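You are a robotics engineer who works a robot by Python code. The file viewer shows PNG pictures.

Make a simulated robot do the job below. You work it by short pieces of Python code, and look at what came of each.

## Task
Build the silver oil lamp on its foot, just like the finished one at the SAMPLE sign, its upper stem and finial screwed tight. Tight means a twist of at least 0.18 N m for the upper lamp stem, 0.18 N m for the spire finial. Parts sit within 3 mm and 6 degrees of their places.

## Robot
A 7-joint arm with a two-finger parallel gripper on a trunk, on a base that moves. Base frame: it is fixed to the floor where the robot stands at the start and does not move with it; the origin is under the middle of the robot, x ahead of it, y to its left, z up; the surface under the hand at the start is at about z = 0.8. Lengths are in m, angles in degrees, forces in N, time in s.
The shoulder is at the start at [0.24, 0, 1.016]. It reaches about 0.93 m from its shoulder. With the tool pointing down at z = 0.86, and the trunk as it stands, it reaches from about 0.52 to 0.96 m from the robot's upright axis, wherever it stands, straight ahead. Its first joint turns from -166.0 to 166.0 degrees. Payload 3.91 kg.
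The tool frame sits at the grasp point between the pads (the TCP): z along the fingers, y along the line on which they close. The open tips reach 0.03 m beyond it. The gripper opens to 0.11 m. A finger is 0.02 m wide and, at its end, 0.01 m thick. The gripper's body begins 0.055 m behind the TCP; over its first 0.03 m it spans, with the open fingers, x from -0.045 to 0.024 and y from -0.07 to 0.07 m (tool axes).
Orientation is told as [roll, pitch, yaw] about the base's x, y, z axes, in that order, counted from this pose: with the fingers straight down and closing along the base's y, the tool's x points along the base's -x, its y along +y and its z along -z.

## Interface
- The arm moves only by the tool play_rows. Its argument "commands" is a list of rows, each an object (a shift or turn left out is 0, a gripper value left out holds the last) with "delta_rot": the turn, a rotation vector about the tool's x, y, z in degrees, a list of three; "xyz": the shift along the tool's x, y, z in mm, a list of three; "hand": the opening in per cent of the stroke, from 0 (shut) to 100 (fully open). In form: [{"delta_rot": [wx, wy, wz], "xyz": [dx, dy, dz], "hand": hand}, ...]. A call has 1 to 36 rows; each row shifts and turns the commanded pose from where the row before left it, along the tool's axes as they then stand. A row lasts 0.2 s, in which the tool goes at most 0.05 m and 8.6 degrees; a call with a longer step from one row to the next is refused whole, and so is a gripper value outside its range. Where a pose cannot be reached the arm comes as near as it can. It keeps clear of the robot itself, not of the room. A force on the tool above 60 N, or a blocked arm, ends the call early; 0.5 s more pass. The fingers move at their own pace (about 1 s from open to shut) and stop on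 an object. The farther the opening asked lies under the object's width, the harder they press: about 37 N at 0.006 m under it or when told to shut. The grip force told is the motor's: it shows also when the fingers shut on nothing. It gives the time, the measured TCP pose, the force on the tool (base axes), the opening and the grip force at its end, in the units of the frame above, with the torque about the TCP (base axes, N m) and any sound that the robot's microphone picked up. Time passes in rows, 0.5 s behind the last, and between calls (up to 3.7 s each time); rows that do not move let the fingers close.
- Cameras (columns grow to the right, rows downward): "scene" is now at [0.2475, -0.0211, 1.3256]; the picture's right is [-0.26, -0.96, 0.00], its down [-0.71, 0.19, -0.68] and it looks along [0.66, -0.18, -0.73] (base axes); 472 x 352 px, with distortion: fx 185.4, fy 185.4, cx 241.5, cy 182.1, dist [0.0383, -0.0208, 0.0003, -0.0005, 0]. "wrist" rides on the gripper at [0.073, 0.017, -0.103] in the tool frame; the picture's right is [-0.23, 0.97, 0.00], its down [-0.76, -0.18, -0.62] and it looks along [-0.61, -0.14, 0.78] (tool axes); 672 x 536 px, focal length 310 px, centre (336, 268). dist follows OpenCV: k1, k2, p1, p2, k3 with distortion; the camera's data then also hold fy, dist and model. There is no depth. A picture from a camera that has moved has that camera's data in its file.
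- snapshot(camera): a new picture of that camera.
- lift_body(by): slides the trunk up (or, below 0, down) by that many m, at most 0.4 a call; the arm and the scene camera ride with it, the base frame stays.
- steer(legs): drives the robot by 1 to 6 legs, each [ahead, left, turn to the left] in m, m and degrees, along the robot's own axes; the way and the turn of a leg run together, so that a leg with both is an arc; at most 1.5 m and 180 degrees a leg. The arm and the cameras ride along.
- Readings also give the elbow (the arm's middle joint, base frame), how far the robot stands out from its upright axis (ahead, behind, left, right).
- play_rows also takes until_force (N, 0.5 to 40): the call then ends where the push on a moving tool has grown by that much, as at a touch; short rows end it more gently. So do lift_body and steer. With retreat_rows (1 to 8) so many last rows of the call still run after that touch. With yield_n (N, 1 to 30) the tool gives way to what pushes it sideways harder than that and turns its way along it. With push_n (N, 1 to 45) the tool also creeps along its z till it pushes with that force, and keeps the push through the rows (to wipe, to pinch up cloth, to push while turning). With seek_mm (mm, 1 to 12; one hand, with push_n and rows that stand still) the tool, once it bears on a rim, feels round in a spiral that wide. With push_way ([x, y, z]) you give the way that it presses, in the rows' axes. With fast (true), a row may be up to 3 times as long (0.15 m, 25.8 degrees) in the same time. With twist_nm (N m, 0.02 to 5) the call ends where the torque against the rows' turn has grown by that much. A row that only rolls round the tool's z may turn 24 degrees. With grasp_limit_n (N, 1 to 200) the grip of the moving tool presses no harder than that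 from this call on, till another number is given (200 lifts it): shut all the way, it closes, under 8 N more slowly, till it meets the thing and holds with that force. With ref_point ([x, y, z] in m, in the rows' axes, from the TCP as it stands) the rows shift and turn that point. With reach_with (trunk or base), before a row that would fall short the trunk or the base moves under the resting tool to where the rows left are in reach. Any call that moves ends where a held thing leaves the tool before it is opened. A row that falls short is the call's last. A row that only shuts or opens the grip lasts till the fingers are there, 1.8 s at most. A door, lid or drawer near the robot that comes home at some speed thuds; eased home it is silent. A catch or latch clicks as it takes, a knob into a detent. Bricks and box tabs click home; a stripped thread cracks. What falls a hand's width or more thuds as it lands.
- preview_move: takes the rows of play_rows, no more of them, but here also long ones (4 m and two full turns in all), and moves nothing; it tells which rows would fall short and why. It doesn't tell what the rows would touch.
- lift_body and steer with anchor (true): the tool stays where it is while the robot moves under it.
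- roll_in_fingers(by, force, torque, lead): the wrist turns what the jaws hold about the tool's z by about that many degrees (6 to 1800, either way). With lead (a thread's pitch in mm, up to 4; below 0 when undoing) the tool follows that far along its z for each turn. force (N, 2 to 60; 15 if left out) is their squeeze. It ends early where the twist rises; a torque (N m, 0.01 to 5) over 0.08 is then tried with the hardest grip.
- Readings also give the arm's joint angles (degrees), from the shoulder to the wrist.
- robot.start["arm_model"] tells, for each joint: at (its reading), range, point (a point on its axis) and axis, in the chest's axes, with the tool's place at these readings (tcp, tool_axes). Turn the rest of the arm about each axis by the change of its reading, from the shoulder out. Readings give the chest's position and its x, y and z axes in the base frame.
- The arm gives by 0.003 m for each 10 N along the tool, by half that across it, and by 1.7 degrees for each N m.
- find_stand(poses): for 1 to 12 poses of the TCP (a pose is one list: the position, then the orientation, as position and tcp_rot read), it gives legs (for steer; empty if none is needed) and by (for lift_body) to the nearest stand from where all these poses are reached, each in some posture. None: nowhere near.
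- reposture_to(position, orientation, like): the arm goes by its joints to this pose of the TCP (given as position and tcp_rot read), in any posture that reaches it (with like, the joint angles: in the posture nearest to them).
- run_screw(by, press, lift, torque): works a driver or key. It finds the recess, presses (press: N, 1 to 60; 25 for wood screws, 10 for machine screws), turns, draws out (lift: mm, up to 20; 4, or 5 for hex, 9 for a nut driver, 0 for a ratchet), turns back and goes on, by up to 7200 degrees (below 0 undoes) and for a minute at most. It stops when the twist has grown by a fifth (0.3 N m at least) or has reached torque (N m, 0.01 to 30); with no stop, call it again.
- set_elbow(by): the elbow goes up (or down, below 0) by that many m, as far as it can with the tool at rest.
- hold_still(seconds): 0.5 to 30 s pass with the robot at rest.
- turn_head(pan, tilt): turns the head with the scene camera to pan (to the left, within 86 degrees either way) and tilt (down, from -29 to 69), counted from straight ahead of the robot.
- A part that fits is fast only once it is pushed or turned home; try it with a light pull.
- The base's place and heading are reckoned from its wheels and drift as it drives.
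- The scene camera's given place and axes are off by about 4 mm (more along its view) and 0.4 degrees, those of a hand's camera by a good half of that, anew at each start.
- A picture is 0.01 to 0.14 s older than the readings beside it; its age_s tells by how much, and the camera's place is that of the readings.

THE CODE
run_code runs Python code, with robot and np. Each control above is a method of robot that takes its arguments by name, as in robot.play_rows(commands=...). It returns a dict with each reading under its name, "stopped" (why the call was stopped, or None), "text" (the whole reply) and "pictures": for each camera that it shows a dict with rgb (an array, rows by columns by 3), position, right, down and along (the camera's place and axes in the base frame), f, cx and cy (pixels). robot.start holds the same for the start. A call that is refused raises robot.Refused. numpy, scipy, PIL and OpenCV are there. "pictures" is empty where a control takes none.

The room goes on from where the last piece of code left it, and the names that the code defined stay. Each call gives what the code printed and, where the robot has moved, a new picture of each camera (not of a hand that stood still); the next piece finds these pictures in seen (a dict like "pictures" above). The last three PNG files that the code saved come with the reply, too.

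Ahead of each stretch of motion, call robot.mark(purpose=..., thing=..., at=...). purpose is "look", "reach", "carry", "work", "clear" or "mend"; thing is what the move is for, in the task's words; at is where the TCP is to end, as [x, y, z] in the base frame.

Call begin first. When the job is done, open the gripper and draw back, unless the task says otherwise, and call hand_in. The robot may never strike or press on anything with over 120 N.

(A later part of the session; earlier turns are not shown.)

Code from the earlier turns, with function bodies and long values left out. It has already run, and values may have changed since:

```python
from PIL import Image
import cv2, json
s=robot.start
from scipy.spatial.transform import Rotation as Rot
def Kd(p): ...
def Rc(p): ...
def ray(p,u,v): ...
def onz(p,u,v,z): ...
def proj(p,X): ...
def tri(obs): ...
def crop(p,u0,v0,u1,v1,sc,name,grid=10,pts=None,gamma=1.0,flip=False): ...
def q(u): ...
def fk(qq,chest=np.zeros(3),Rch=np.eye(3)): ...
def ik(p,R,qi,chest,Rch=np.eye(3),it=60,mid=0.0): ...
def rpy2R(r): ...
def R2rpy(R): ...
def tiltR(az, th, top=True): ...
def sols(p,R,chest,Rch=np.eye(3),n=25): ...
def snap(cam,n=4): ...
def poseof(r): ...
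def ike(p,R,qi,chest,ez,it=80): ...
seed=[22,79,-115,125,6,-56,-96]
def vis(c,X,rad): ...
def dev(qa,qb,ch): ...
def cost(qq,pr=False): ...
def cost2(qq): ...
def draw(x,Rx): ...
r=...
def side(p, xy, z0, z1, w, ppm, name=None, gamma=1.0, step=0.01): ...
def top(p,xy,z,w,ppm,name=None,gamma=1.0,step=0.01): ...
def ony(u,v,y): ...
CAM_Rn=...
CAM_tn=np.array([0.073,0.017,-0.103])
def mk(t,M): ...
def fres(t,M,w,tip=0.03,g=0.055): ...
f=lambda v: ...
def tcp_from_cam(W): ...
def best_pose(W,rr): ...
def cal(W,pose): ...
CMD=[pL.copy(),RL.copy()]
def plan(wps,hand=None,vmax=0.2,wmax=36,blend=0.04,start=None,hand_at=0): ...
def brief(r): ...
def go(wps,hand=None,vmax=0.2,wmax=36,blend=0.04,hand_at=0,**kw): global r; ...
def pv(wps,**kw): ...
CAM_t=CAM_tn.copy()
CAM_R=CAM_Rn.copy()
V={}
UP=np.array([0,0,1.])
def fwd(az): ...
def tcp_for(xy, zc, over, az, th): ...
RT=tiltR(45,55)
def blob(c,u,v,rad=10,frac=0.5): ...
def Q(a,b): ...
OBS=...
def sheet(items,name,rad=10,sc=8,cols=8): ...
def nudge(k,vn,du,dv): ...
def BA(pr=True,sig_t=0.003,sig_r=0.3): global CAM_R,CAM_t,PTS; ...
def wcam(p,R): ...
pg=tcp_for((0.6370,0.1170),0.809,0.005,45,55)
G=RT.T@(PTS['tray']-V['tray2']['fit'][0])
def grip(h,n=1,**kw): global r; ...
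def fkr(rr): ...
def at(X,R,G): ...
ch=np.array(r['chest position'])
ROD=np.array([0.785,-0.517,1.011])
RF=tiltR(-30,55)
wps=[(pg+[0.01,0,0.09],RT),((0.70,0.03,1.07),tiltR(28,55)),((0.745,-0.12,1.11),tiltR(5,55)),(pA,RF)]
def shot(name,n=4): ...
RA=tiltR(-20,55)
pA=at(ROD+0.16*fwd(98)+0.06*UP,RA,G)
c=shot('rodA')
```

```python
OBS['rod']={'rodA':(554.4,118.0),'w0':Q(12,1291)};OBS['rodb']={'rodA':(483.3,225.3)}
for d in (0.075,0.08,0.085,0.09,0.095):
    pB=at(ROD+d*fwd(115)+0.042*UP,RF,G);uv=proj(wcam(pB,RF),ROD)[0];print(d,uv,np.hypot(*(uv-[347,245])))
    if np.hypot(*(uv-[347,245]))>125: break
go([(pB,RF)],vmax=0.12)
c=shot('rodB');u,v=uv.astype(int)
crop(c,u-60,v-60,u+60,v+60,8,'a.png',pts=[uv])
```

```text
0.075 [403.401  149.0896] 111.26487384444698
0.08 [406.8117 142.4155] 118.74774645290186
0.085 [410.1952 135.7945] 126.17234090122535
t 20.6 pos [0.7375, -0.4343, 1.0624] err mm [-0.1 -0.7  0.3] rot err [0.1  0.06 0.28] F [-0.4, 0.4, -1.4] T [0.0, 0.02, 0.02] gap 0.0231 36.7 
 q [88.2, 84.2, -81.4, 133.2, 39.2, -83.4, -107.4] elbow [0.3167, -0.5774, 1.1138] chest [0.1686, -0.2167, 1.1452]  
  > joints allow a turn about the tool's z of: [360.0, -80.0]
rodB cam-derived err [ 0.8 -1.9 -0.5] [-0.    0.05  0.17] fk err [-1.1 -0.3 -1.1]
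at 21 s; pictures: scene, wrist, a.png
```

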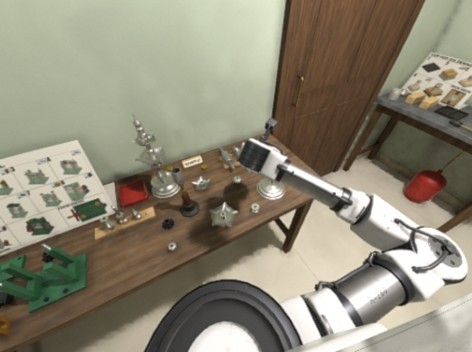

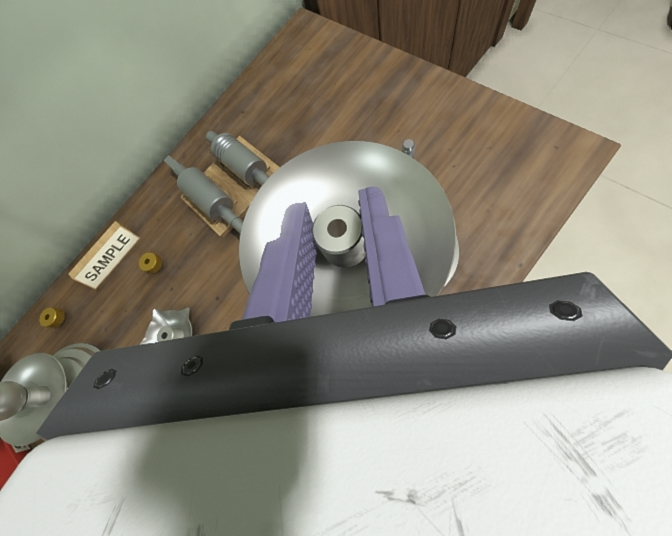

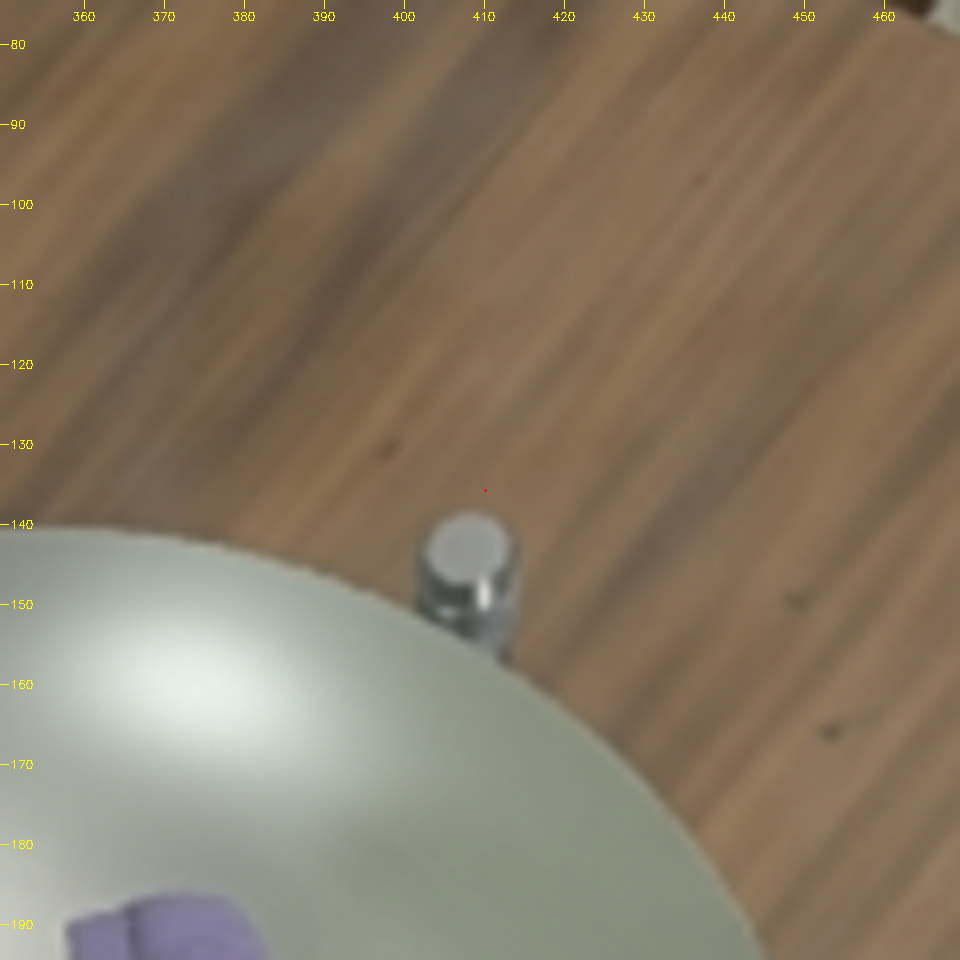

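```python
OBS['rod']['rodB']=(408.0,143.1)
ZT=0.802
def patch(c,X,half,res):
    a=np.arange(-half,half+1)*res;Y,Xg=np.meshgrid(a,a)
    P=np.stack([X[0]+Xg,X[1]+Y,X[2]+0*Y],-1).reshape(-1,3);y=(P-c['position'])@Rc(c)
    uv=np.stack([309.6*y[:,0]/y[:,2]+335.5,309.6*y[:,1]/y[:,2]+267.5],-1).reshape(*Y.shape,2).astype(np.float32)
    g=cv2.remap(c['rgb'].astype(np.float32).mean(2),uv[...,0],uv[...,1],cv2.INTER_CUBIC)
    return g-cv2.GaussianBlur(g,(0,0),8),uv
def match(va,uv,vb,z=None,half=22,srch=12,res=0.0005,thr=0.8):
    X=onz(V[va],*uv,z or ZT);a,_=patch(V[va],X,half+srch,res);b,uvb=patch(V[vb],X,half+srch,res)
    if uvb[...,0].min()<0 or uvb[...,0].max()>671 or uvb[...,1].min()<0: return None
    m=cv2.matchTemplate(b,a[srch:-srch,srch:-srch],cv2.TM_CCOEFF_NORMED);i,j=np.unravel_index(m.argmax(),m.shape)
    if m.max()<thr or min(i,j)<2 or max(i,j)>2*srch-2: return None
    g=np.array([m[i+1,j]-m[i-1,j],m[i,j+1]-m[i,j-1]])/2;hxy=(m[i+1,j+1]+m[i-1,j-1]-m[i+1,j-1]-m[i-1,j+1])/4
    H=np.array([[m[i+1,j]+m[i-1,j]-2*m[i,j],hxy],[hxy,m[i,j+1]+m[i,j-1]-2*m[i,j]]])
    if np.linalg.eigvalsh(H).max()>-0.012: return None
    d=np.array([i,j])-srch-np.linalg.solve(H,g)
    return tuple(proj(V[vb],X+[d[0]*res,d[1]*res,0])[0])
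FE={}
def addfeat(va,vbs,poly,n=25):
    m=np.zeros((536,672),np.uint8)
    for pl in poly: cv2.fillPoly(m,[np.array(pl)],255)
    g=V[va]['rgb'].astype(np.float32).mean(2);k=0
    for uv in cv2.goodFeaturesToTrack(cv2.GaussianBlur(g,(0,0),0.8),n*2,0.0005,15,mask=m,blockSize=7)[:,0]:
        uv=tuple(map(float,uv));o={vb:match(va,uv,vb) for vb in vbs};o={a:b for a,b in o.items() if b}
        if o and k<n: nm='t_%d'%len(FE);FE[nm]=va;OBS[nm]={va:uv,**o};k+=1
    print('added',k)
def track(vb):
    k=0
    for nm,va in FE.items():
        if nm not in OBS or vb==va: continue
        uv=match(va,OBS[nm][va],vb)
        if uv: OBS[nm][vb]=uv;k+=1
    print('tracked',k)
VERT=[('rod','rodb')]
def BA(pr=(),sig_t=0.003,sig_r=0.3):
    global CAM_t,CAM_R,PTS,ZT
    ks=[k for k in OBS if len(OBS[k])>1 or any(k==b for a,b in VERT)];vs=sorted({v for k in ks for v in OBS[k]})
    X0=np.array([onz(V[FE[k]],*OBS[k][FE[k]],ZT) if k in FE else tri([(V[v],*uv) for v,uv in OBS[k].items()])[0] if len(OBS[k])>1 else [onz(V[v],*uv,0.835) for v,uv in OBS[k].items()][0] for k in ks])
    ik_,iv,UV=map(np.array,zip(*[(i,vs.index(v),uv) for i,k in enumerate(ks) for v,uv in OBS[k].items()]))
    P0=np.array([V[v]['pose'][0] for v in vs]);Rv=np.array([V[v]['pose'][1] for v in vs])
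    SG=np.array([[.004,.004,.0007,.08,.08,.4] if v=='w0' else [.0007]*3+[.12]*3 for v in vs]);tb=[i for i,k in enumerate(ks) if k in FE]
    vi=[(ks.index(a),ks.index(b)) for a,b in VERT];n=6+6*len(vs)
    def cams(x):
        t=CAM_tn+x[:3]*sig_t;M=Rot.from_rotvec(x[3:6]*sig_r,degrees=True).as_matrix()@CAM_Rn
        d=x[6:n].reshape(-1,6)*SG;p=P0+d[:,:3];R=Rot.from_rotvec(d[:,3:],degrees=True).as_matrix()@Rv
        return t,M,p+R@t,R@M,p,R
    def f(x):
        t,M,cp,cR,p,R=cams(x);X=X0+x[n:-1].reshape(-1,3)*1e-3
        y=np.einsum('ni,nij->nj',X[ik_]-cp[iv],cR[iv]);e=(309.6*y[:,:2]/y[:,2:]+[335.5,267.5]-UV)/.35
        return np.r_[e.ravel(),x[:n],(X[tb,2]-ZT-x[-1]*1e-3)/3e-4,np.concatenate([(X[a,:2]-X[b,:2])/3e-4 for a,b in vi]),(t-[0.069,0.016,-0.100])/0.002]
    x=np.zeros(n+3*len(ks)+1)
    for it in range(6):
        e=f(x);J=np.array([(f(x+1e-3*d)-e)/1e-3 for d in np.eye(len(x))]).T if it in(0,1,3) else J
        w=np.ones(len(e));w[:2*len(UV)]=1/np.sqrt(1+(e[:2*len(UV)]/2)**2) if it else 1
        H=(J*w[:,None]**2).T@J;x-=np.linalg.solve(H,J.T@(w**2*e))
    e=f(x)[:2*len(UV)]*.35;sd=np.sqrt(np.diag(np.linalg.inv(H)));CAM_t,CAM_R,cp,cR,p,R=cams(x);ZT+=x[-1]*1e-3
    for v in V:
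        if v in vs: i=vs.index(v);V[v]['fit']=(p[i],R[i])
        else: V[v]['fit']=V[v]['pose']
        V[v].update(wcam(*V[v]['fit']))
    PTS=dict(zip(ks,X0+x[n:-1].reshape(-1,3)*1e-3))
    print('cam t',CAM_t,'+-',sd[:3]*sig_t,'rot',(x[3:6]*sig_r).round(2),'table',round(ZT,4),'rms px',np.sqrt((e**2).mean()).round(2),'max',np.abs(e).max().round(1),ks[ik_[np.abs(e).argmax()//2]])
    for i,v in enumerate(vs):
        if v in pr: print(v,'fit-cmd',(1000*(p[i]-V[v]['cmd'][0])).round(1),(x[9+6*i:12+6*i]*SG[i,3:]).round(2))
    for i,k in enumerate(ks):
        if k in pr: print(k,PTS[k],sd[n+3*i:n+3*i+3].round(1),{v:(proj(V[v],PTS[k])[0]-uv).round(1).tolist() for v,uv in OBS[k].items()})
addfeat('rodA',['rodB'],[[(330,75),(400,8),(660,140),(660,180),(560,230),(540,190),(575,110),(540,100),(500,175),(450,180),(400,130)],[(145,208),(197,165),(218,187),(168,230)]],30)
OBS['sstar']={'rodA':blob(V['rodA'],228.5,281,5)[:2],'rodB':blob(V['rodB'],164,336,5)[:2]}
OBS['n1']={'rodA':blob(V['rodA'],223.5,209,3)[:2],'rodB':blob(V['rodB'],149.5,260.5,3)[:2]}
BA(['rod','rodb','sstar','n1','tray','rodA','rodB','tray1','tray2'])
print(V['tray2']['fit'][1].T@(PTS['tray']-V['tray2']['fit'][0]))
```

```text
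added 15
Traceback (most recent call last):
  File "code29", line 70, in <module>
    OBS['sstar']={'rodA':blob(V['rodA'],228.5,281,5)[:2],'rodB':blob(V['rodB'],164,336,5)[:2]}
                         ~~~~^^^^^^^^^^^^^^^^^^^^^^^
  File "code20", line 8, in blob
    assert lab[cy,cx]>0
           ^^^^^^^^^^^^
AssertionError
at 21 s; pictures: none, as the robot has not moved
```

```python
BA(['rod','rodb','tray','rodA','rodB','tray1','tray2'])
print(V['tray2']['fit'][1].T@(PTS['tray']-V['tray2']['fit'][0]))
Image.fromarray(np.hstack([crop(V['rodA'],190,190,270,320,7,None),crop(V['rodB'],125,240,205,370,7,None)])).save('a.png')
sheet([(k,vn,uv) for k in ['rod']+list(FE) for vn,uv in OBS[k].items()],'b.png')
```

```text
cam t [ 0.0699  0.0167 -0.1024] +- [0.0009 0.0008 0.001 ] rot [ 0.17 -0.13  0.16] table 0.7923 rms px 0.27 max 1.5 t_4
rodA fit-cmd [-0.5  1.3  1. ] [ 0.01 -0.07  0.  ]
rodB fit-cmd [ 0.7 -1.1 -1.2] [-0.12  0.08 -0.  ]
tray1 fit-cmd [ 1.3 -0.6  0.2] [ 0.11  0.05 -0.1 ]
tray2 fit-cmd [-0.3 -0.3  0.6] [-0.03  0.   -0.07]
tray [0.6357 0.1169 0.8247] [0.9 0.8 1.6] {'w0': [-0.1, 0.0], 'w1': [-0.1, -0.0], 'tray1': [-0.1, -0.1], 'tray2': [-0.0, -0.0]}
rod [ 0.7817 -0.5122  1.0114] [1.3 1.5 1.9] {'rodA': [-0.2, 0.0], 'w0': [-0.1, 0.0], 'rodB': [0.1, -0.1]}
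rodb [ 0.7817 -0.5122  0.8396] [1.3 1.6 3.6] {'rodA': [0.0, 0.0]}
[-0.0008 -0.001   0.0167]
at 21 s; pictures: a.png, b.png
```

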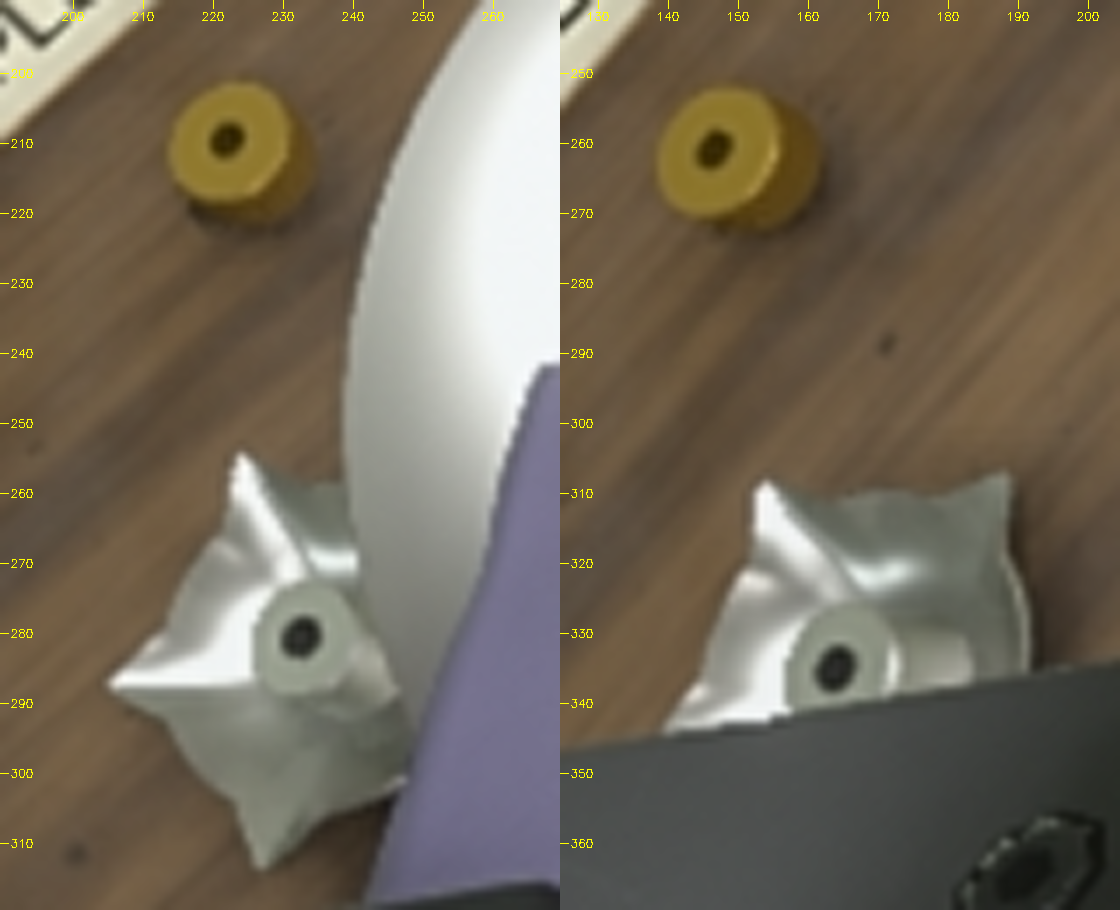

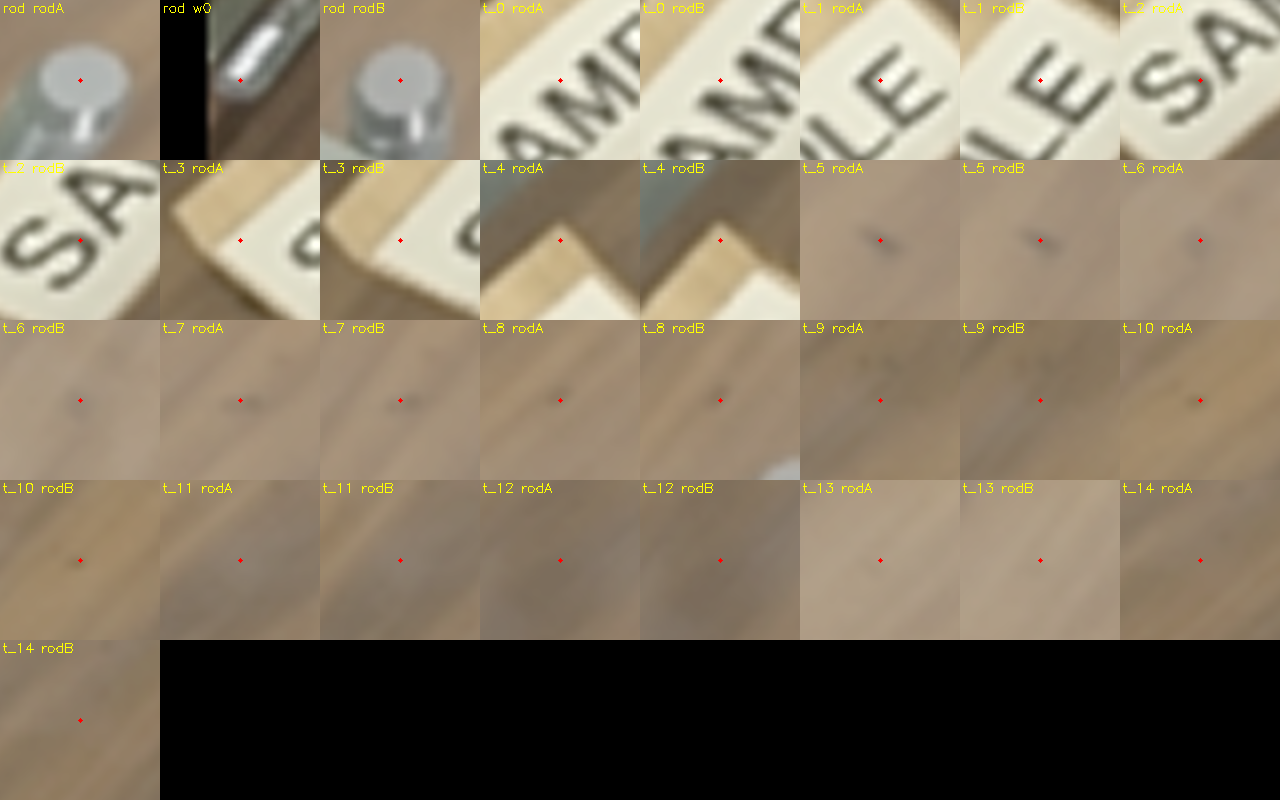

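```python
for i in range(5): OBS.pop('t_%d'%i)
ZT=0.80
OBS['sstar']={'rodA':blob(V['rodA'],232.5,280.5,5)[:2],'rodB':blob(V['rodB'],164,335,4)[:2]}
OBS['n1']={'rodA':blob(V['rodA'],222,209.5,4)[:2],'rodB':blob(V['rodB'],146.5,260.7,4)[:2]}
OBS['rod']['rodA']=(554.85,117.95);OBS['rod']['rodB']=(407.9,143.15);nudge('rod','w0',-4,10)
addfeat('tray1',['tray2','w0'],[[(260,40),(340,55),(325,150),(640,235),(640,270),(590,255),(470,270),(420,170),(310,190),(300,160),(255,140)]],12)
addfeat('w1',['w0'],[[(250,205),(540,60),(540,115),(460,140),(440,230),(410,240),(400,170),(340,165),(330,230),(310,300),(300,220)],[(50,298),(130,260),(120,320),(90,330)]],14)
addfeat('rodB',['rodA','w1','w0'],[[(225,115),(305,22),(605,150),(535,262),(475,275),(465,180),(425,125),(290,130)]],14)
BA(['rod','rodb','tray','sstar','n1','rodA','rodB','tray1','tray2'])
print(V['tray2']['fit'][1].T@(PTS['tray']-V['tray2']['fit'][0]))
```

```text
added 5
added 3
added 8
cam t [ 0.0704  0.017  -0.1022] +- [0.0009 0.0008 0.001 ] rot [ 0.16 -0.19  0.26] table 0.8009 rms px 0.28 max 2.8 t_19
rodA fit-cmd [0.1 0.9 0.3] [-0.06 -0.04 -0.05]
rodB fit-cmd [ 0.2 -0.8 -0.3] [0.05 0.06 0.08]
tray1 fit-cmd [ 1.4 -0.3  0.1] [ 0.13  0.05 -0.08]
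tray2 fit-cmd [-0.4 -0.4  0.8] [-0.01 -0.   -0.08]
tray [0.6361 0.1174 0.8242] [0.9 0.8 1.6] {'w0': [-0.1, -0.1], 'w1': [-0.2, -0.1], 'tray1': [0.0, -0.0], 'tray2': [-0.1, -0.1]}
rod [ 0.7812 -0.5117  1.0127] [1.1 1.3 1.6] {'rodA': [-0.1, 0.0], 'w0': [-0.1, -0.0], 'rodB': [0.0, -0.0]}
rodb [ 0.7813 -0.5116  0.8419] [1.1 1.4 2.8] {'rodA': [0.1, 0.0]}
sstar [ 0.888  -0.2085  0.8228] [2.3 2.1 4. ] {'rodA': [-0.0, -0.1], 'rodB': [0.0, 0.1]}
n1 [ 0.9988 -0.2332  0.8193] [3.5 2.  4.2] {'rodA': [-0.0, -0.0], 'rodB': [0.0, 0.0]}
[-0.0009 -0.0009  0.0178]
at 21 s; pictures: none, as the robot has not moved
```

```python
OBS.pop('t_19')
BA(['rod','tray'])
def intool(uv,R,h):
    # point on the camera ray that lies h below the camera (tool coords)
    o,d=ray(wcam(np.zeros(3),R),*uv);return R.T@(o+d*(-h/d[2]))
def Gtray(): return intool((336.7,227.7),RT,V['tray2']['position'][2]-PTS['tray'][2])
G=Gtray();print(G);ROD=PTS['rod'].copy()
go([(at(ROD+0.034*UP,RF,G),RF)],vmax=0.1)
c=shot('rodC');track('rodC');BA(['rod','rodC']);G=Gtray()
p,R=c['fit'];print('hub-rod',1000*(p+R@G-PTS['rod']))
```

```text
cam t [ 0.0705  0.017  -0.1022] +- [0.0009 0.0008 0.001 ] rot [ 0.15 -0.19  0.25] table 0.8006 rms px 0.19 max 1.4 fin
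tray [0.6361 0.1174 0.8242] [0.9 0.8 1.6] {'w0': [-0.1, -0.0], 'w1': [-0.2, -0.1], 'tray1': [0.0, -0.0], 'tray2': [-0.1, -0.1]}
rod [ 0.7813 -0.5117  1.0126] [1.1 1.3 1.6] {'rodA': [-0.1, 0.0], 'w0': [-0.1, -0.0], 'rodB': [0.0, -0.0]}
[-0.001   0.0001  0.0178]
t 22.5 pos [0.7688, -0.5057, 1.0575] err mm [-0.5 -1.1 -0.1] rot err [0.1  0.06 0.38] F [-0.6, 0.2, -2.3] T [-0.02, 0.02, -0.01] gap 0.0231 36.5 
 q [90.2, 83.5, -81.8, 122.2, 40.6, -73.4, -116.1] elbow [0.3033, -0.5761, 1.112] chest [0.1687, -0.2166, 1.1452]  
  > joints allow a turn about the tool's z of: [360.0, -80.0]
rodC cam-derived err [ 0.1 -1.4 -1.2] [0.13 0.12 0.19] fk err [-1.1  0.6 -2.2]
tracked 14
cam t [ 0.0704  0.0169 -0.1023] +- [0.0008 0.0007 0.001 ] rot [ 0.15 -0.18  0.25] table 0.8004 rms px 0.18 max 1.4 fin
rodC fit-cmd [ 0.  -0.5 -0.6] [0.03 0.04 0.07]
rod [ 0.7813 -0.512   1.0125] [1.1 1.3 1.6] {'rodA': [-0.1, 0.0], 'w0': [-0.1, -0.0], 'rodB': [0.0, -0.0]}
hub-rod [ 0.0115 -0.0741 33.4272]
at 22 s; pictures: scene, wrist
```

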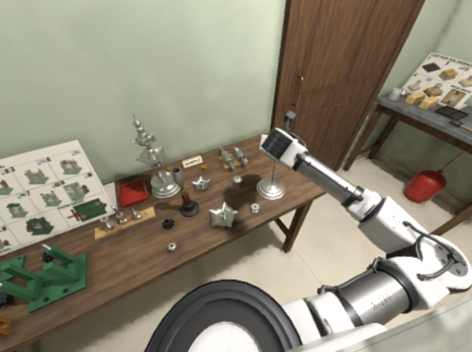

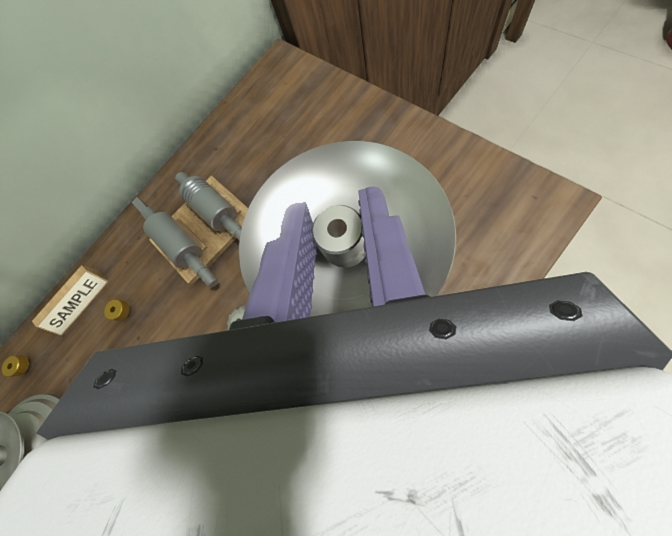

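```python
def line(d,step,hand=None,**kw):
    global r
    d=np.array(d,float);n=max(1,int(np.ceil(np.linalg.norm(d)/step-1e-6)));row={"xyz":(1000*CMD[1].T@d/n).tolist()}
    if hand is not None: row['hand']=float(hand)
    r=robot.play_rows(commands=[row]*n,**kw);CMD[0]=CMD[0]+d;brief(r)
    if r['stopped']: CMD[0]=np.array(r['position'],float)
    return r
line([0,0,-0.022],0.0016,until_force=3)
c=shot('rodD');crop(c,280,170,400,290,6,'a.png')
```

```text
t 25.4 pos [0.7691, -0.5053, 1.0421] err mm [-0.2 -0.7  6.5] rot err [0.1  0.06 0.28] F [0.1, -0.7, -0.8] T [0.04, -0.02, 0.01] gap 0.0231 36.7 
 q [90.4, 82.3, -83.4, 122.3, 38.6, -72.7, -115.6] elbow [0.3013, -0.5749, 1.1034] chest [0.1687, -0.2166, 1.1452] STOP stopped in row 12: the force on the tool changed by as much as was asked; the commanded pose now lies on the row's line, as far along as the tool got
  > joints allow a turn about the tool's z of: [360.0, -80.0]
  > stopped in row 12: the force on the tool changed by as much as was asked; the commanded pose now lies on the row's line, as far along as the tool got
rodD cam-derived err [ 1.  -0.4  0.6] [0.11 0.24 0.25] fk err [-0.5  1.3 -0.6]
at 25 s; pictures: scene, wrist, a.png
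```

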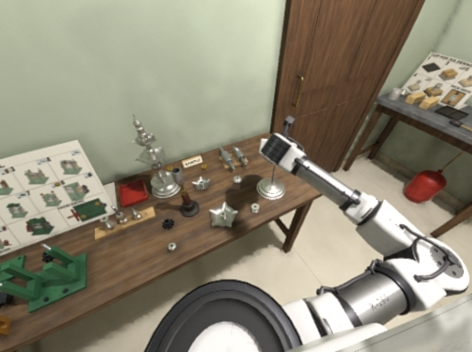

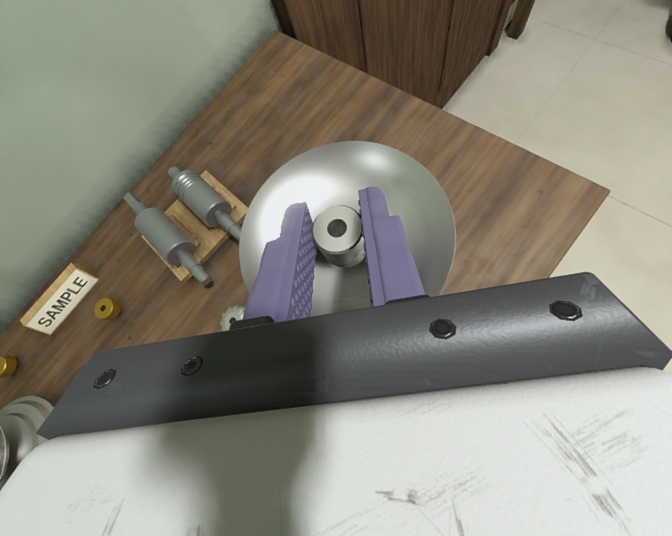

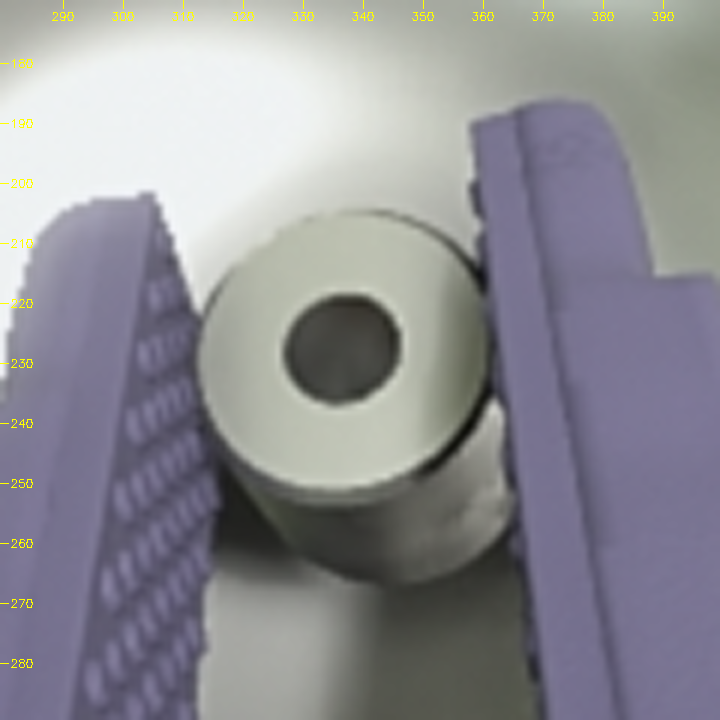

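```python
CMD[0][:2]=V['rodC']['cmd'][0][:2]
def line(d,step,hand=None,**kw):
    global r
    d=np.array(d,float);n=max(1,int(np.ceil(np.linalg.norm(d)/step-1e-6)));row={"xyz":(1000*CMD[1].T@d/n).tolist()};p0=CMD[0].copy()
    if hand is not None: row['hand']=float(hand)
    r=robot.play_rows(commands=[row]*n,**kw);CMD[0]=p0+d
    if r['stopped']: u=d/np.linalg.norm(d);CMD[0]=p0+u*((np.array(r['position'])-p0)@u);print('went mm',1000*np.linalg.norm(CMD[0]-p0))
    brief(r);return r
def brief(r):
    print('t',r['time_s'],'pos',r['position'],'err mm',(1000*(np.array(r['position'])-CMD[0])).round(1),'rot err',Rot.from_matrix(poseof(r)[1]@CMD[1].T).as_rotvec(degrees=True).round(2),'F',r['wrist_force'],'T',r['ft_torque'],'gap',r['finger_gap'],r['grip_force'],'\n q',r['joint angles'],'elbow',r['elbow'],'chest',r['chest position'])
    for l in r['text'].split('\n'):
        if l.split(':')[0] not in s: print('  >',l)
def still(t=1):
    global r
    r=robot.hold_still(seconds=t);brief(r)
still(1)
Sa=snap('scene');crop(Sa,230,110,320,220,8,'a.png',pts=proj(Sa,[ROD,PTS['rodb']]))
print(blob(c,336.7,228,18))
```

```text
t 26.4 pos [0.7691, -0.5051, 1.0424] err mm [-0.2 -0.5  0.3] rot err [-0.    0.12  0.22] F [1.2, -2.7, -1.9] T [-0.06, -0.01, -0.03] gap 0.0231 37.0 
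 q [90.4, 82.4, -83.5, 122.4, 38.4, -72.8, -115.5] elbow [0.3013, -0.5749, 1.1034] chest [0.1688, -0.2168, 1.1451]
  > mean force: [1.22, -1.3, -1.75]
(336.61, 227.69, 17.14, 19.24)
at 26 s; pictures: scene, wrist, a.png
```

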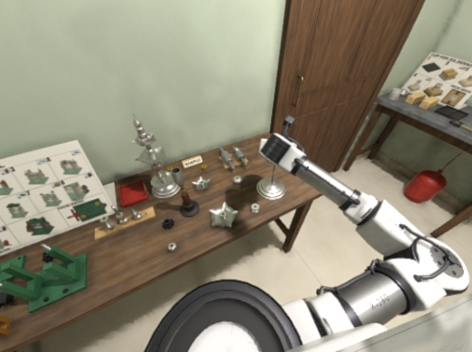

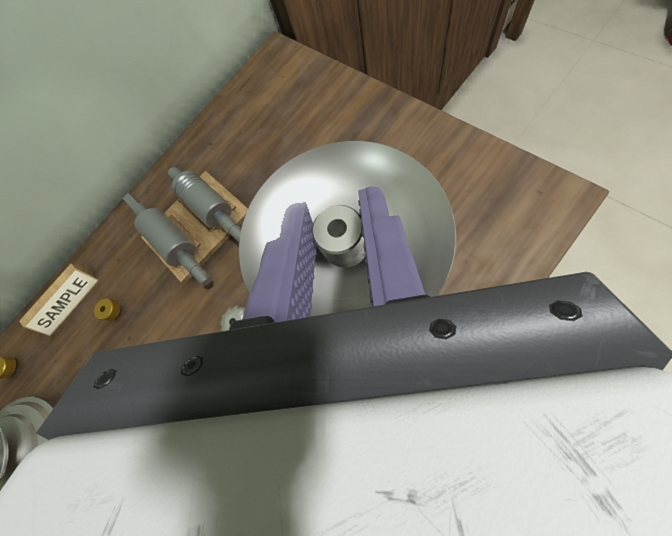

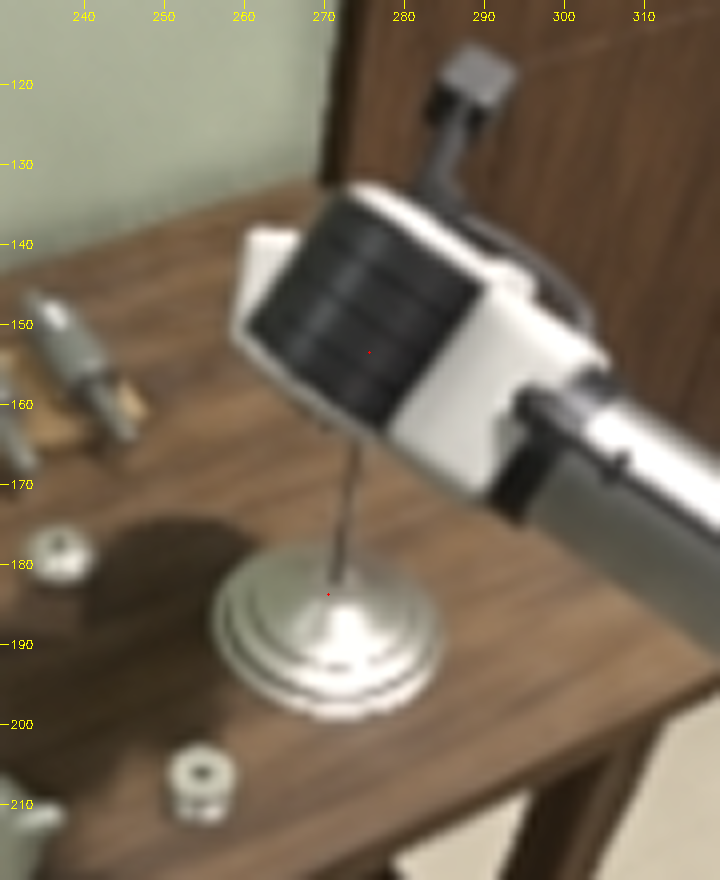

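```python
line([0.0004,-0.0004,-0.05],0.005,until_force=6)
c=shot('rodE');track('rodE');uv=proj(c,ROD)[0];print(uv);crop(c,270,150,400,290,6,'a.png',pts=[uv])
```

```text
t 29.0 pos [0.7697, -0.505, 0.9905] err mm [ 0.   0.  -1.6] rot err [-0.05  0.14  0.14] F [-0.3, -2.9, -0.2] T [-0.12, 0.0, 0.01] gap 0.0231 36.9 
 q [91.2, 78.2, -89.4, 122.0, 31.3, -70.2, -114.0] elbow [0.2952, -0.5707, 1.0725] chest [0.1687, -0.2168, 1.1452]
  > joints allow a turn about the tool's z of: [350.0, -90.0]
rodE cam-derived err [ 1.1 -0.6 -0.5] [-0.07  0.21  0.08] fk err [-0.9  0.3 -1.7]
tracked 16
[319.7592 194.9719]
at 29 s; pictures: scene, wrist, a.png
```

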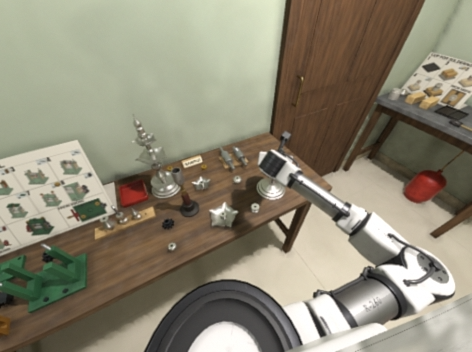

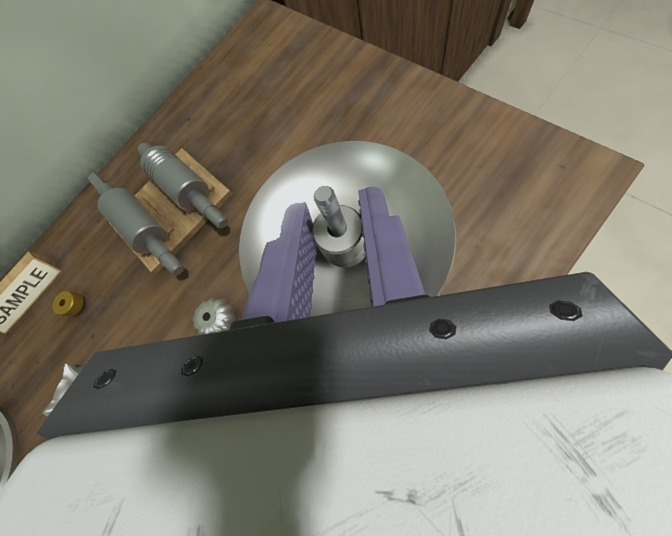

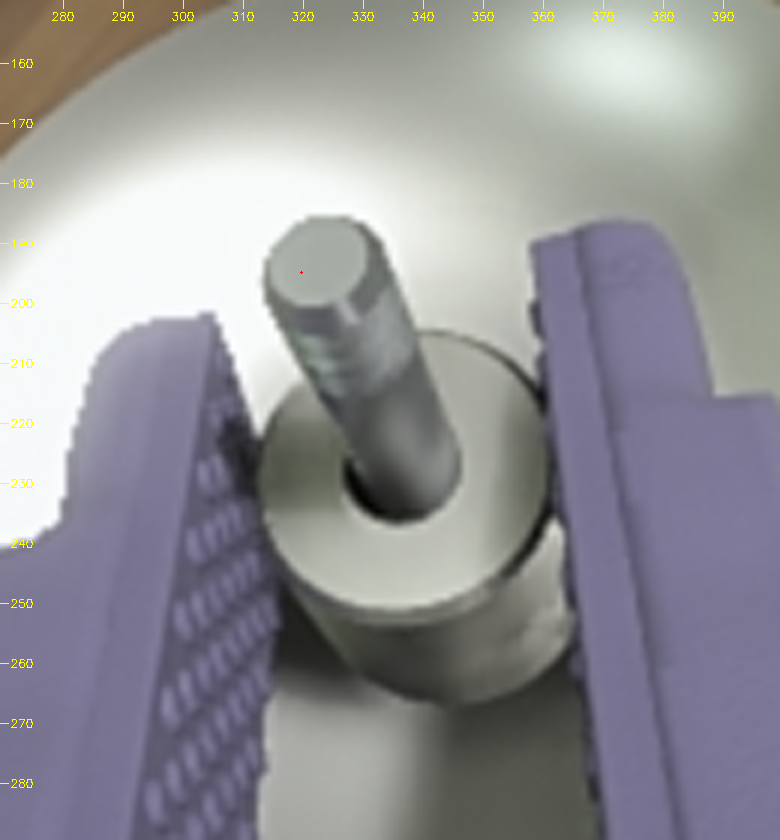

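```python
OBS['rod']['rodE']=(322.7,193.0)
OBS['ball']={'rodE':blob(c,206,316.5,7)[:2]}
BA(['rod','rodb','rodE']);G=Gtray();print(G)
p,R=c['fit'];print('hub-rod',1000*(p+R@G-PTS['rod']))
go([(CMD[0]+[0,-0.0007,-0.01],RF),(CMD[0]+[0,-0.0007,-0.104],RF)],vmax=0.06,blend=0.005)
if np.linalg.norm(r['wrist_force'])<6:
    line([0,0,-0.024],0.002,until_force=6)
c=shot('rodF')
```

```text
cam t [ 0.0705  0.0168 -0.1023] +- [0.0008 0.0007 0.001 ] rot [ 0.11 -0.18  0.25] table 0.8006 rms px 0.17 max 1.5 fin
rodE fit-cmd [ 0.4 -0.  -0.8] [-0.07  0.06  0.  ]
rod [ 0.7819 -0.5129  1.0115] [0.9 0.9 1.2] {'rodA': [-0.2, -0.0], 'w0': [-0.1, -0.1], 'rodB': [0.1, -0.1], 'rodE': [-0.0, 0.0]}
rodb [ 0.7819 -0.5129  0.8397] [0.9 1.  2.1] {'rodA': [0.1, 0.0]}
[-0.0009 -0.      0.0177]
hub-rod [  0.2688   0.8449 -31.1581]
t 31.5 pos [0.7683, -0.5056, 0.8885] err mm [-1.4  0.1  0.4] rot err [0.1  0.06 0.28] F [0.9, 1.2, -1.4] T [0.0, 0.02, -0.01] gap 0.0231 37.1 
 q [92.8, 70.0, -100.5, 117.8, 17.9, -63.4, -111.3] elbow [0.2879, -0.5513, 1.0161] chest [0.1687, -0.2166, 1.1452]
  > joints allow a turn about the tool's z of: [350.0, -130.0]
went mm 14.099999999999891
t 34.0 pos [0.7693, -0.5059, 0.874] err mm [-0.4 -0.2  0. ] rot err [-0.05 -0.09  0.3 ] F [-0.2, 0.0, 1.0] T [-0.02, 0.01, 0.0] gap 0.0231 37.1 
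 q [93.1, 68.9, -102.0, 117.0, 15.7, -62.3, -110.7] elbow [0.2819, -0.5521, 1.0108] chest [0.1686, -0.2166, 1.1451]
  > joints allow a turn about the tool's z of: [350.0, -130.0]
  > stopped in row 10: the force on the tool changed by as much as was asked; the commanded pose now lies on the row's line, as far along as the tool got
rodF cam-derived err [-0.6  0.5  1. ] [-0.05 -0.06  0.28] fk err [-2.   0.5 -0.2]
at 34 s; pictures: scene, wrist
```

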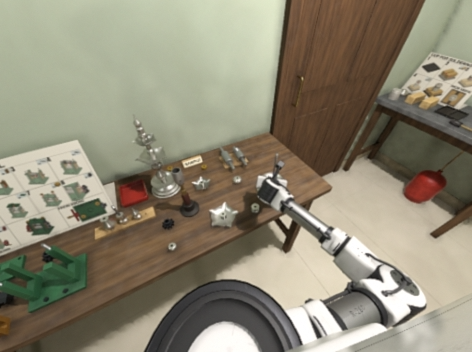

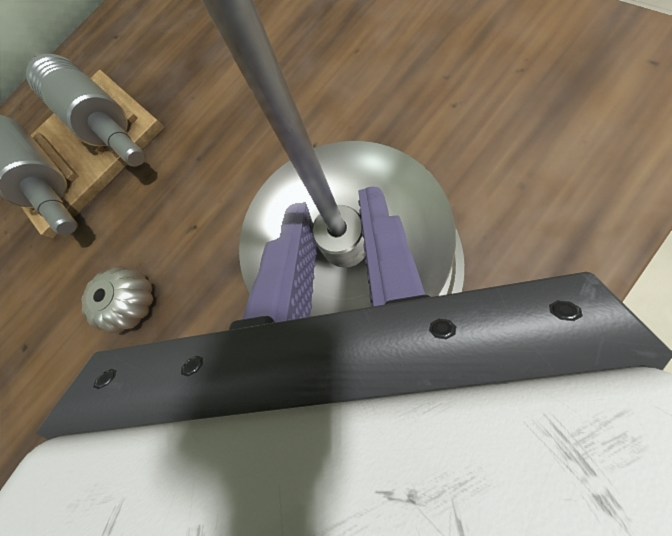

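```python
track('rodF');OBS['ball']['rodF']=blob(c,99.5,295,11)[:2]
OBS['stem']={'tray1':(517.5,82),'w0':Q(1082,899),'w2':(150.5,278.5)}
BA(['rod','rodF','ball','vase','stem','fin'])
p,R=c['fit'];print('hub',p+R@Gtray())
WT=wcam(np.zeros(3),np.eye(3))
for uv in [(358,190),(380,188),(388,215),(399,216),(407,245),(424,291),(304,202),(283,208),(280,238),(267,243),(244,319)]:
    o,d=ray(WT,*uv);print(uv,o+d*(0.0095-o[0])/d[0])
c1=V['tray1']
Image.fromarray(np.hstack([side(c1,PTS['vase'],0.79,0.93,0.03,7000),side(c1,PTS['stem'],0.79,0.93,0.03,7000),side(c1,PTS['fin'],0.79,0.93,0.03,7000)])).save('a.png')
crop(c1,390,0,660,200,5,'b.png')
```

```text
tracked 9
cam t [ 0.0705  0.0167 -0.1021] +- [0.0008 0.0007 0.001 ] rot [ 0.1  -0.18  0.24] table 0.7997 rms px 0.17 max 1.6 fin
rodF fit-cmd [-0.1  0.3  0.8] [-0.03 -0.06  0.07]
vase [0.7549 0.1455 0.8721] [1.2 0.9 1.3] {'w0': [-0.0, -0.1], 'w2': [-0.0, 0.1], 'tray1': [-0.0, -0.1]}
fin [0.7736 0.0537 0.8764] [1.7 0.7 1.6] {'w0': [-0.0, 1.6], 'w1': [0.2, 0.4], 'tray1': [-0.0, 0.1]}
rod [ 0.782  -0.5131  1.0112] [0.9 0.9 1.2] {'rodA': [-0.2, -0.0], 'w0': [-0.1, -0.1], 'rodB': [0.1, -0.1], 'rodE': [-0.0, 0.0]}
ball [ 0.8651 -0.3737  0.8291] [1.3 1.3 2. ] {'rodE': [0.0, -0.1], 'rodF': [-0.0, 0.0]}
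stem [0.7647 0.101  0.8624] [1.3 0.7 1.4] {'tray1': [-0.1, -0.0], 'w0': [-0.2, -0.1], 'w2': [0.1, -0.0]}
hub [ 0.782  -0.5125  0.8635]
(358, 190) [0.0095 0.0123 0.0291]
(380, 188) [0.0095 0.022  0.0263]
(388, 215) [0.0095 0.0224 0.002 ]
(399, 216) [ 0.0095  0.0262 -0.0003]
(407, 245) [ 0.0095  0.0259 -0.0191]
(424, 291) [ 0.0095  0.0265 -0.0411]
(304, 202) [ 0.0095 -0.0132  0.0289]
(283, 208) [ 0.0095 -0.0232  0.0275]
(280, 238) [ 0.0095 -0.0208  0.0013]
(267, 243) [ 0.0095 -0.026  -0.0005]
(244, 319) [ 0.0095 -0.0258 -0.0404]
at 34 s; pictures: a.png, b.png
```

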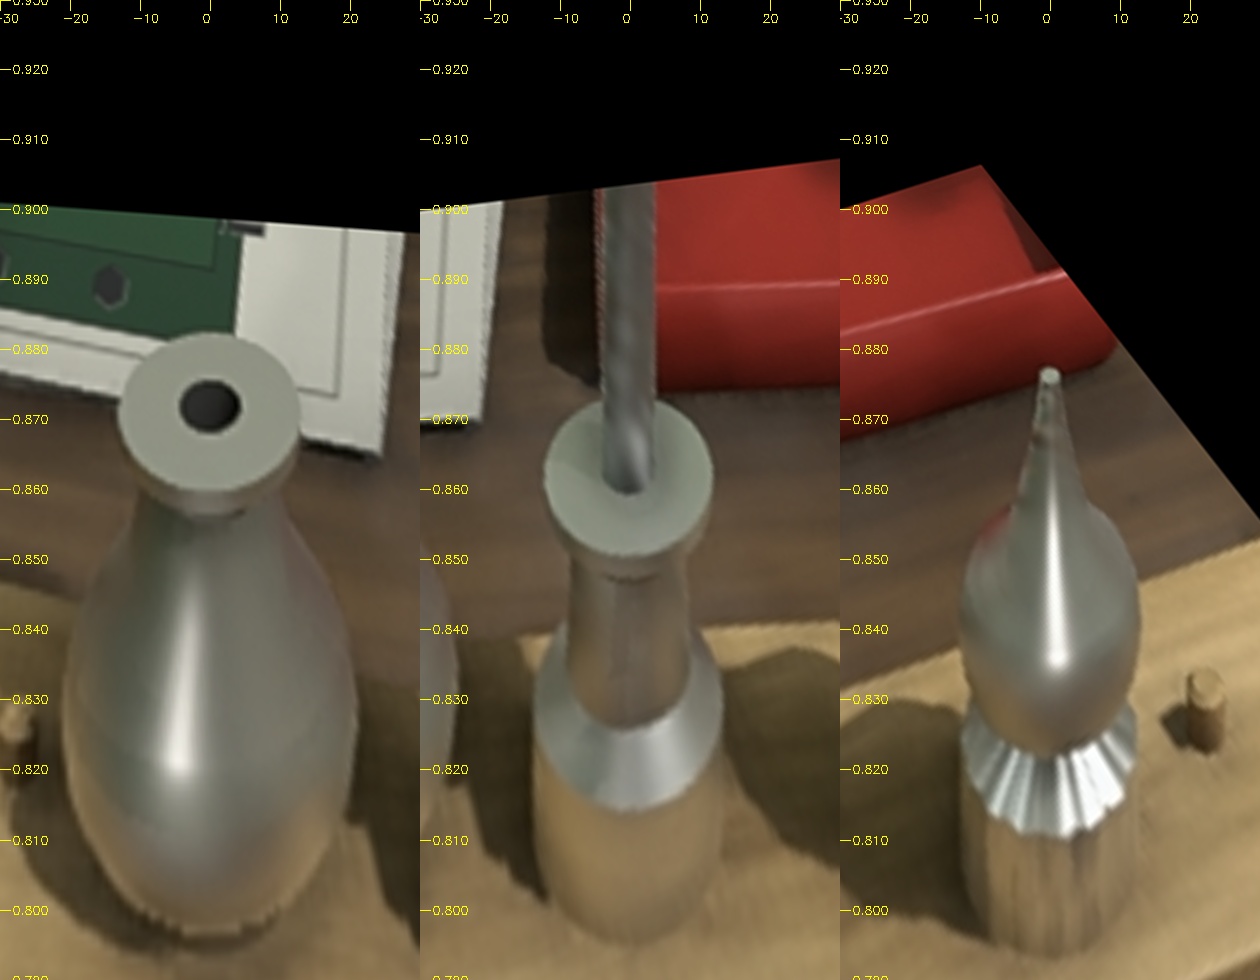

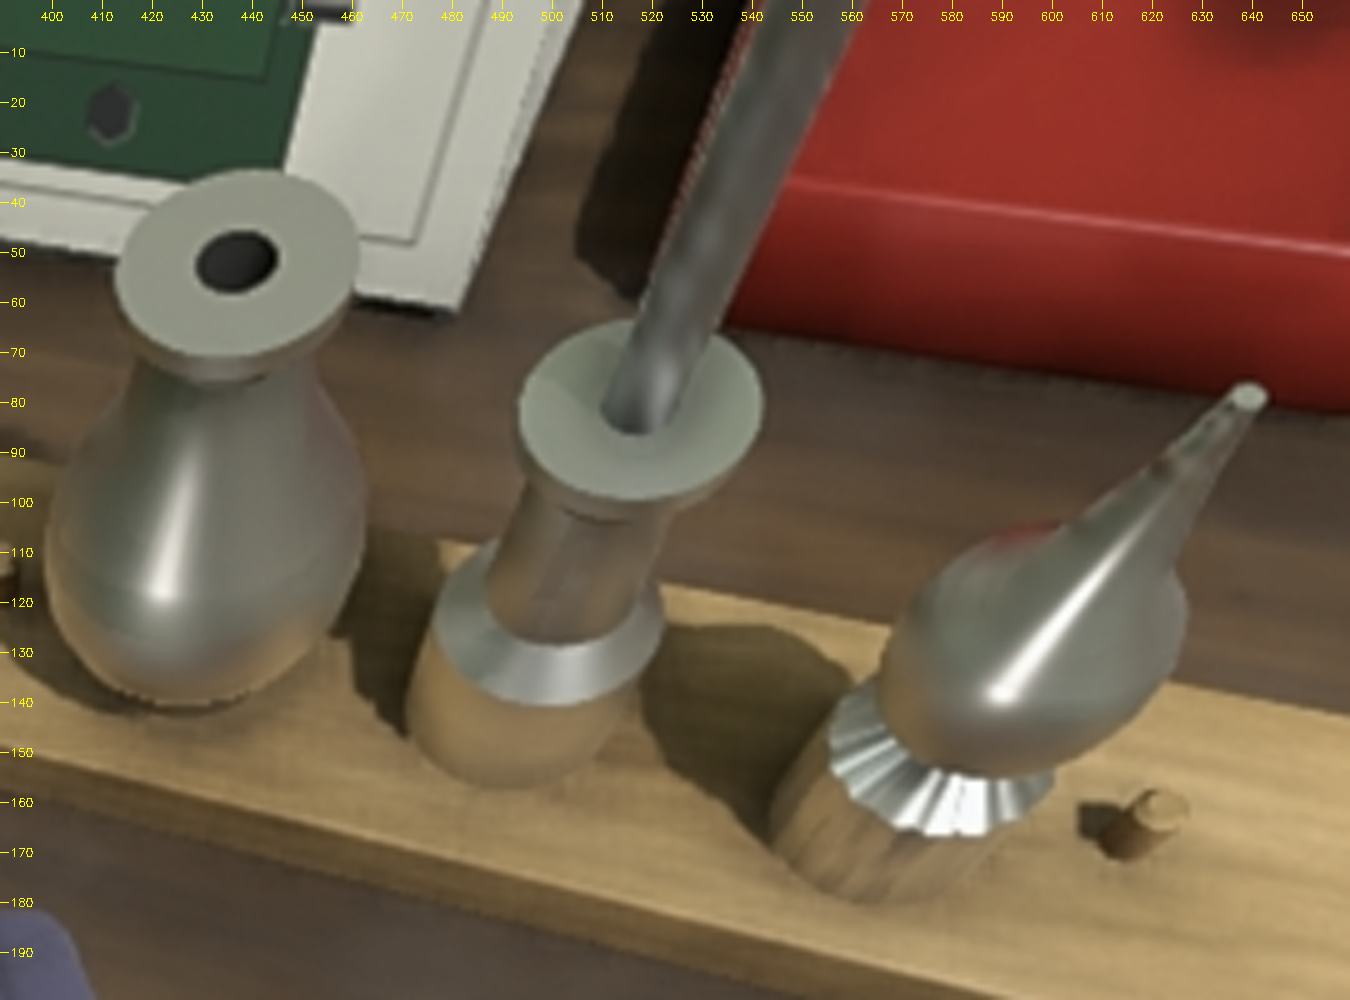

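```python
G0=Gtray();HUBPOSE=(CMD[0].copy(),CMD[1].copy())
RODC=CMD[0]+RF@G0;print('rod in commanded coords',RODC)
RV=tiltR(25,55);Gv=np.array([-0.001,0,0.018]);pv_=at(PTS['vase'],RV,Gv)
robot.mark(purpose="clear",thing="drip tray",at=(CMD[0]+[-0.03,0.017,0.04]).tolist())
grip(34,1)
robot.mark(purpose="reach",thing="vase-shaped lower stem on the rack",at=pv_.tolist())
wps=[(CMD[0]+[-0.035,0.02,0.05],RF),((0.725,-0.33,1.10),tiltR(-10,55)),((0.72,-0.03,1.10),tiltR(16,55)),(pv_+[0,0,0.12],RV),(pv_+[0,0,0.045],RV)]
go(wps,vmax=0.22)
c=shot('vase1');uv=proj(c,PTS['vase'])[0];print(uv);b=blob(c,*uv,14);print(b)
```

```text
rod in commanded coords [ 0.7821 -0.5128  0.8627]
t 34.5 pos [0.7693, -0.5059, 0.8739] err mm [-0.4 -0.2 -0.1] rot err [-0.05 -0.09  0.3 ] F [-0.2, -0.4, -0.7] T [0.0, 0.02, 0.02] gap 0.0366 0.0 
 q [93.1, 68.9, -102.0, 117.0, 15.7, -62.3, -110.7] elbow [0.2819, -0.5521, 1.0108] chest [0.1686, -0.2166, 1.1452]
  > mean force: [0.15, -0.52, 0.42]
  > joints allow a turn about the tool's z of: [350.0, -130.0]
t 39.4 pos [0.7404, 0.141, 0.9287] err mm [-1.6  1.5  0.5] rot err [-0.04  0.09  0.1 ] F [-0.2, -0.1, 0.4] T [0.03, -0.01, -0.02] gap 0.0366 0.0 
 q [17.0, 81.1, -99.8, 115.9, 22.7, -75.0, -94.7] elbow [0.6185, -0.2909, 1.0835] chest [0.1702, -0.2169, 1.1451]
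  > joints allow a turn about the tool's z of: [340.0, -120.0]
vase1 cam-derived err [-0.3  1.  -0.1] [-0.03  0.09  0.1 ] fk err [ 0.8  1.9 -0.1]
[352.6345 256.5049]
(355.07, 255.75, 13.64, 14.57)
at 39 s; pictures: scene, wrist
```

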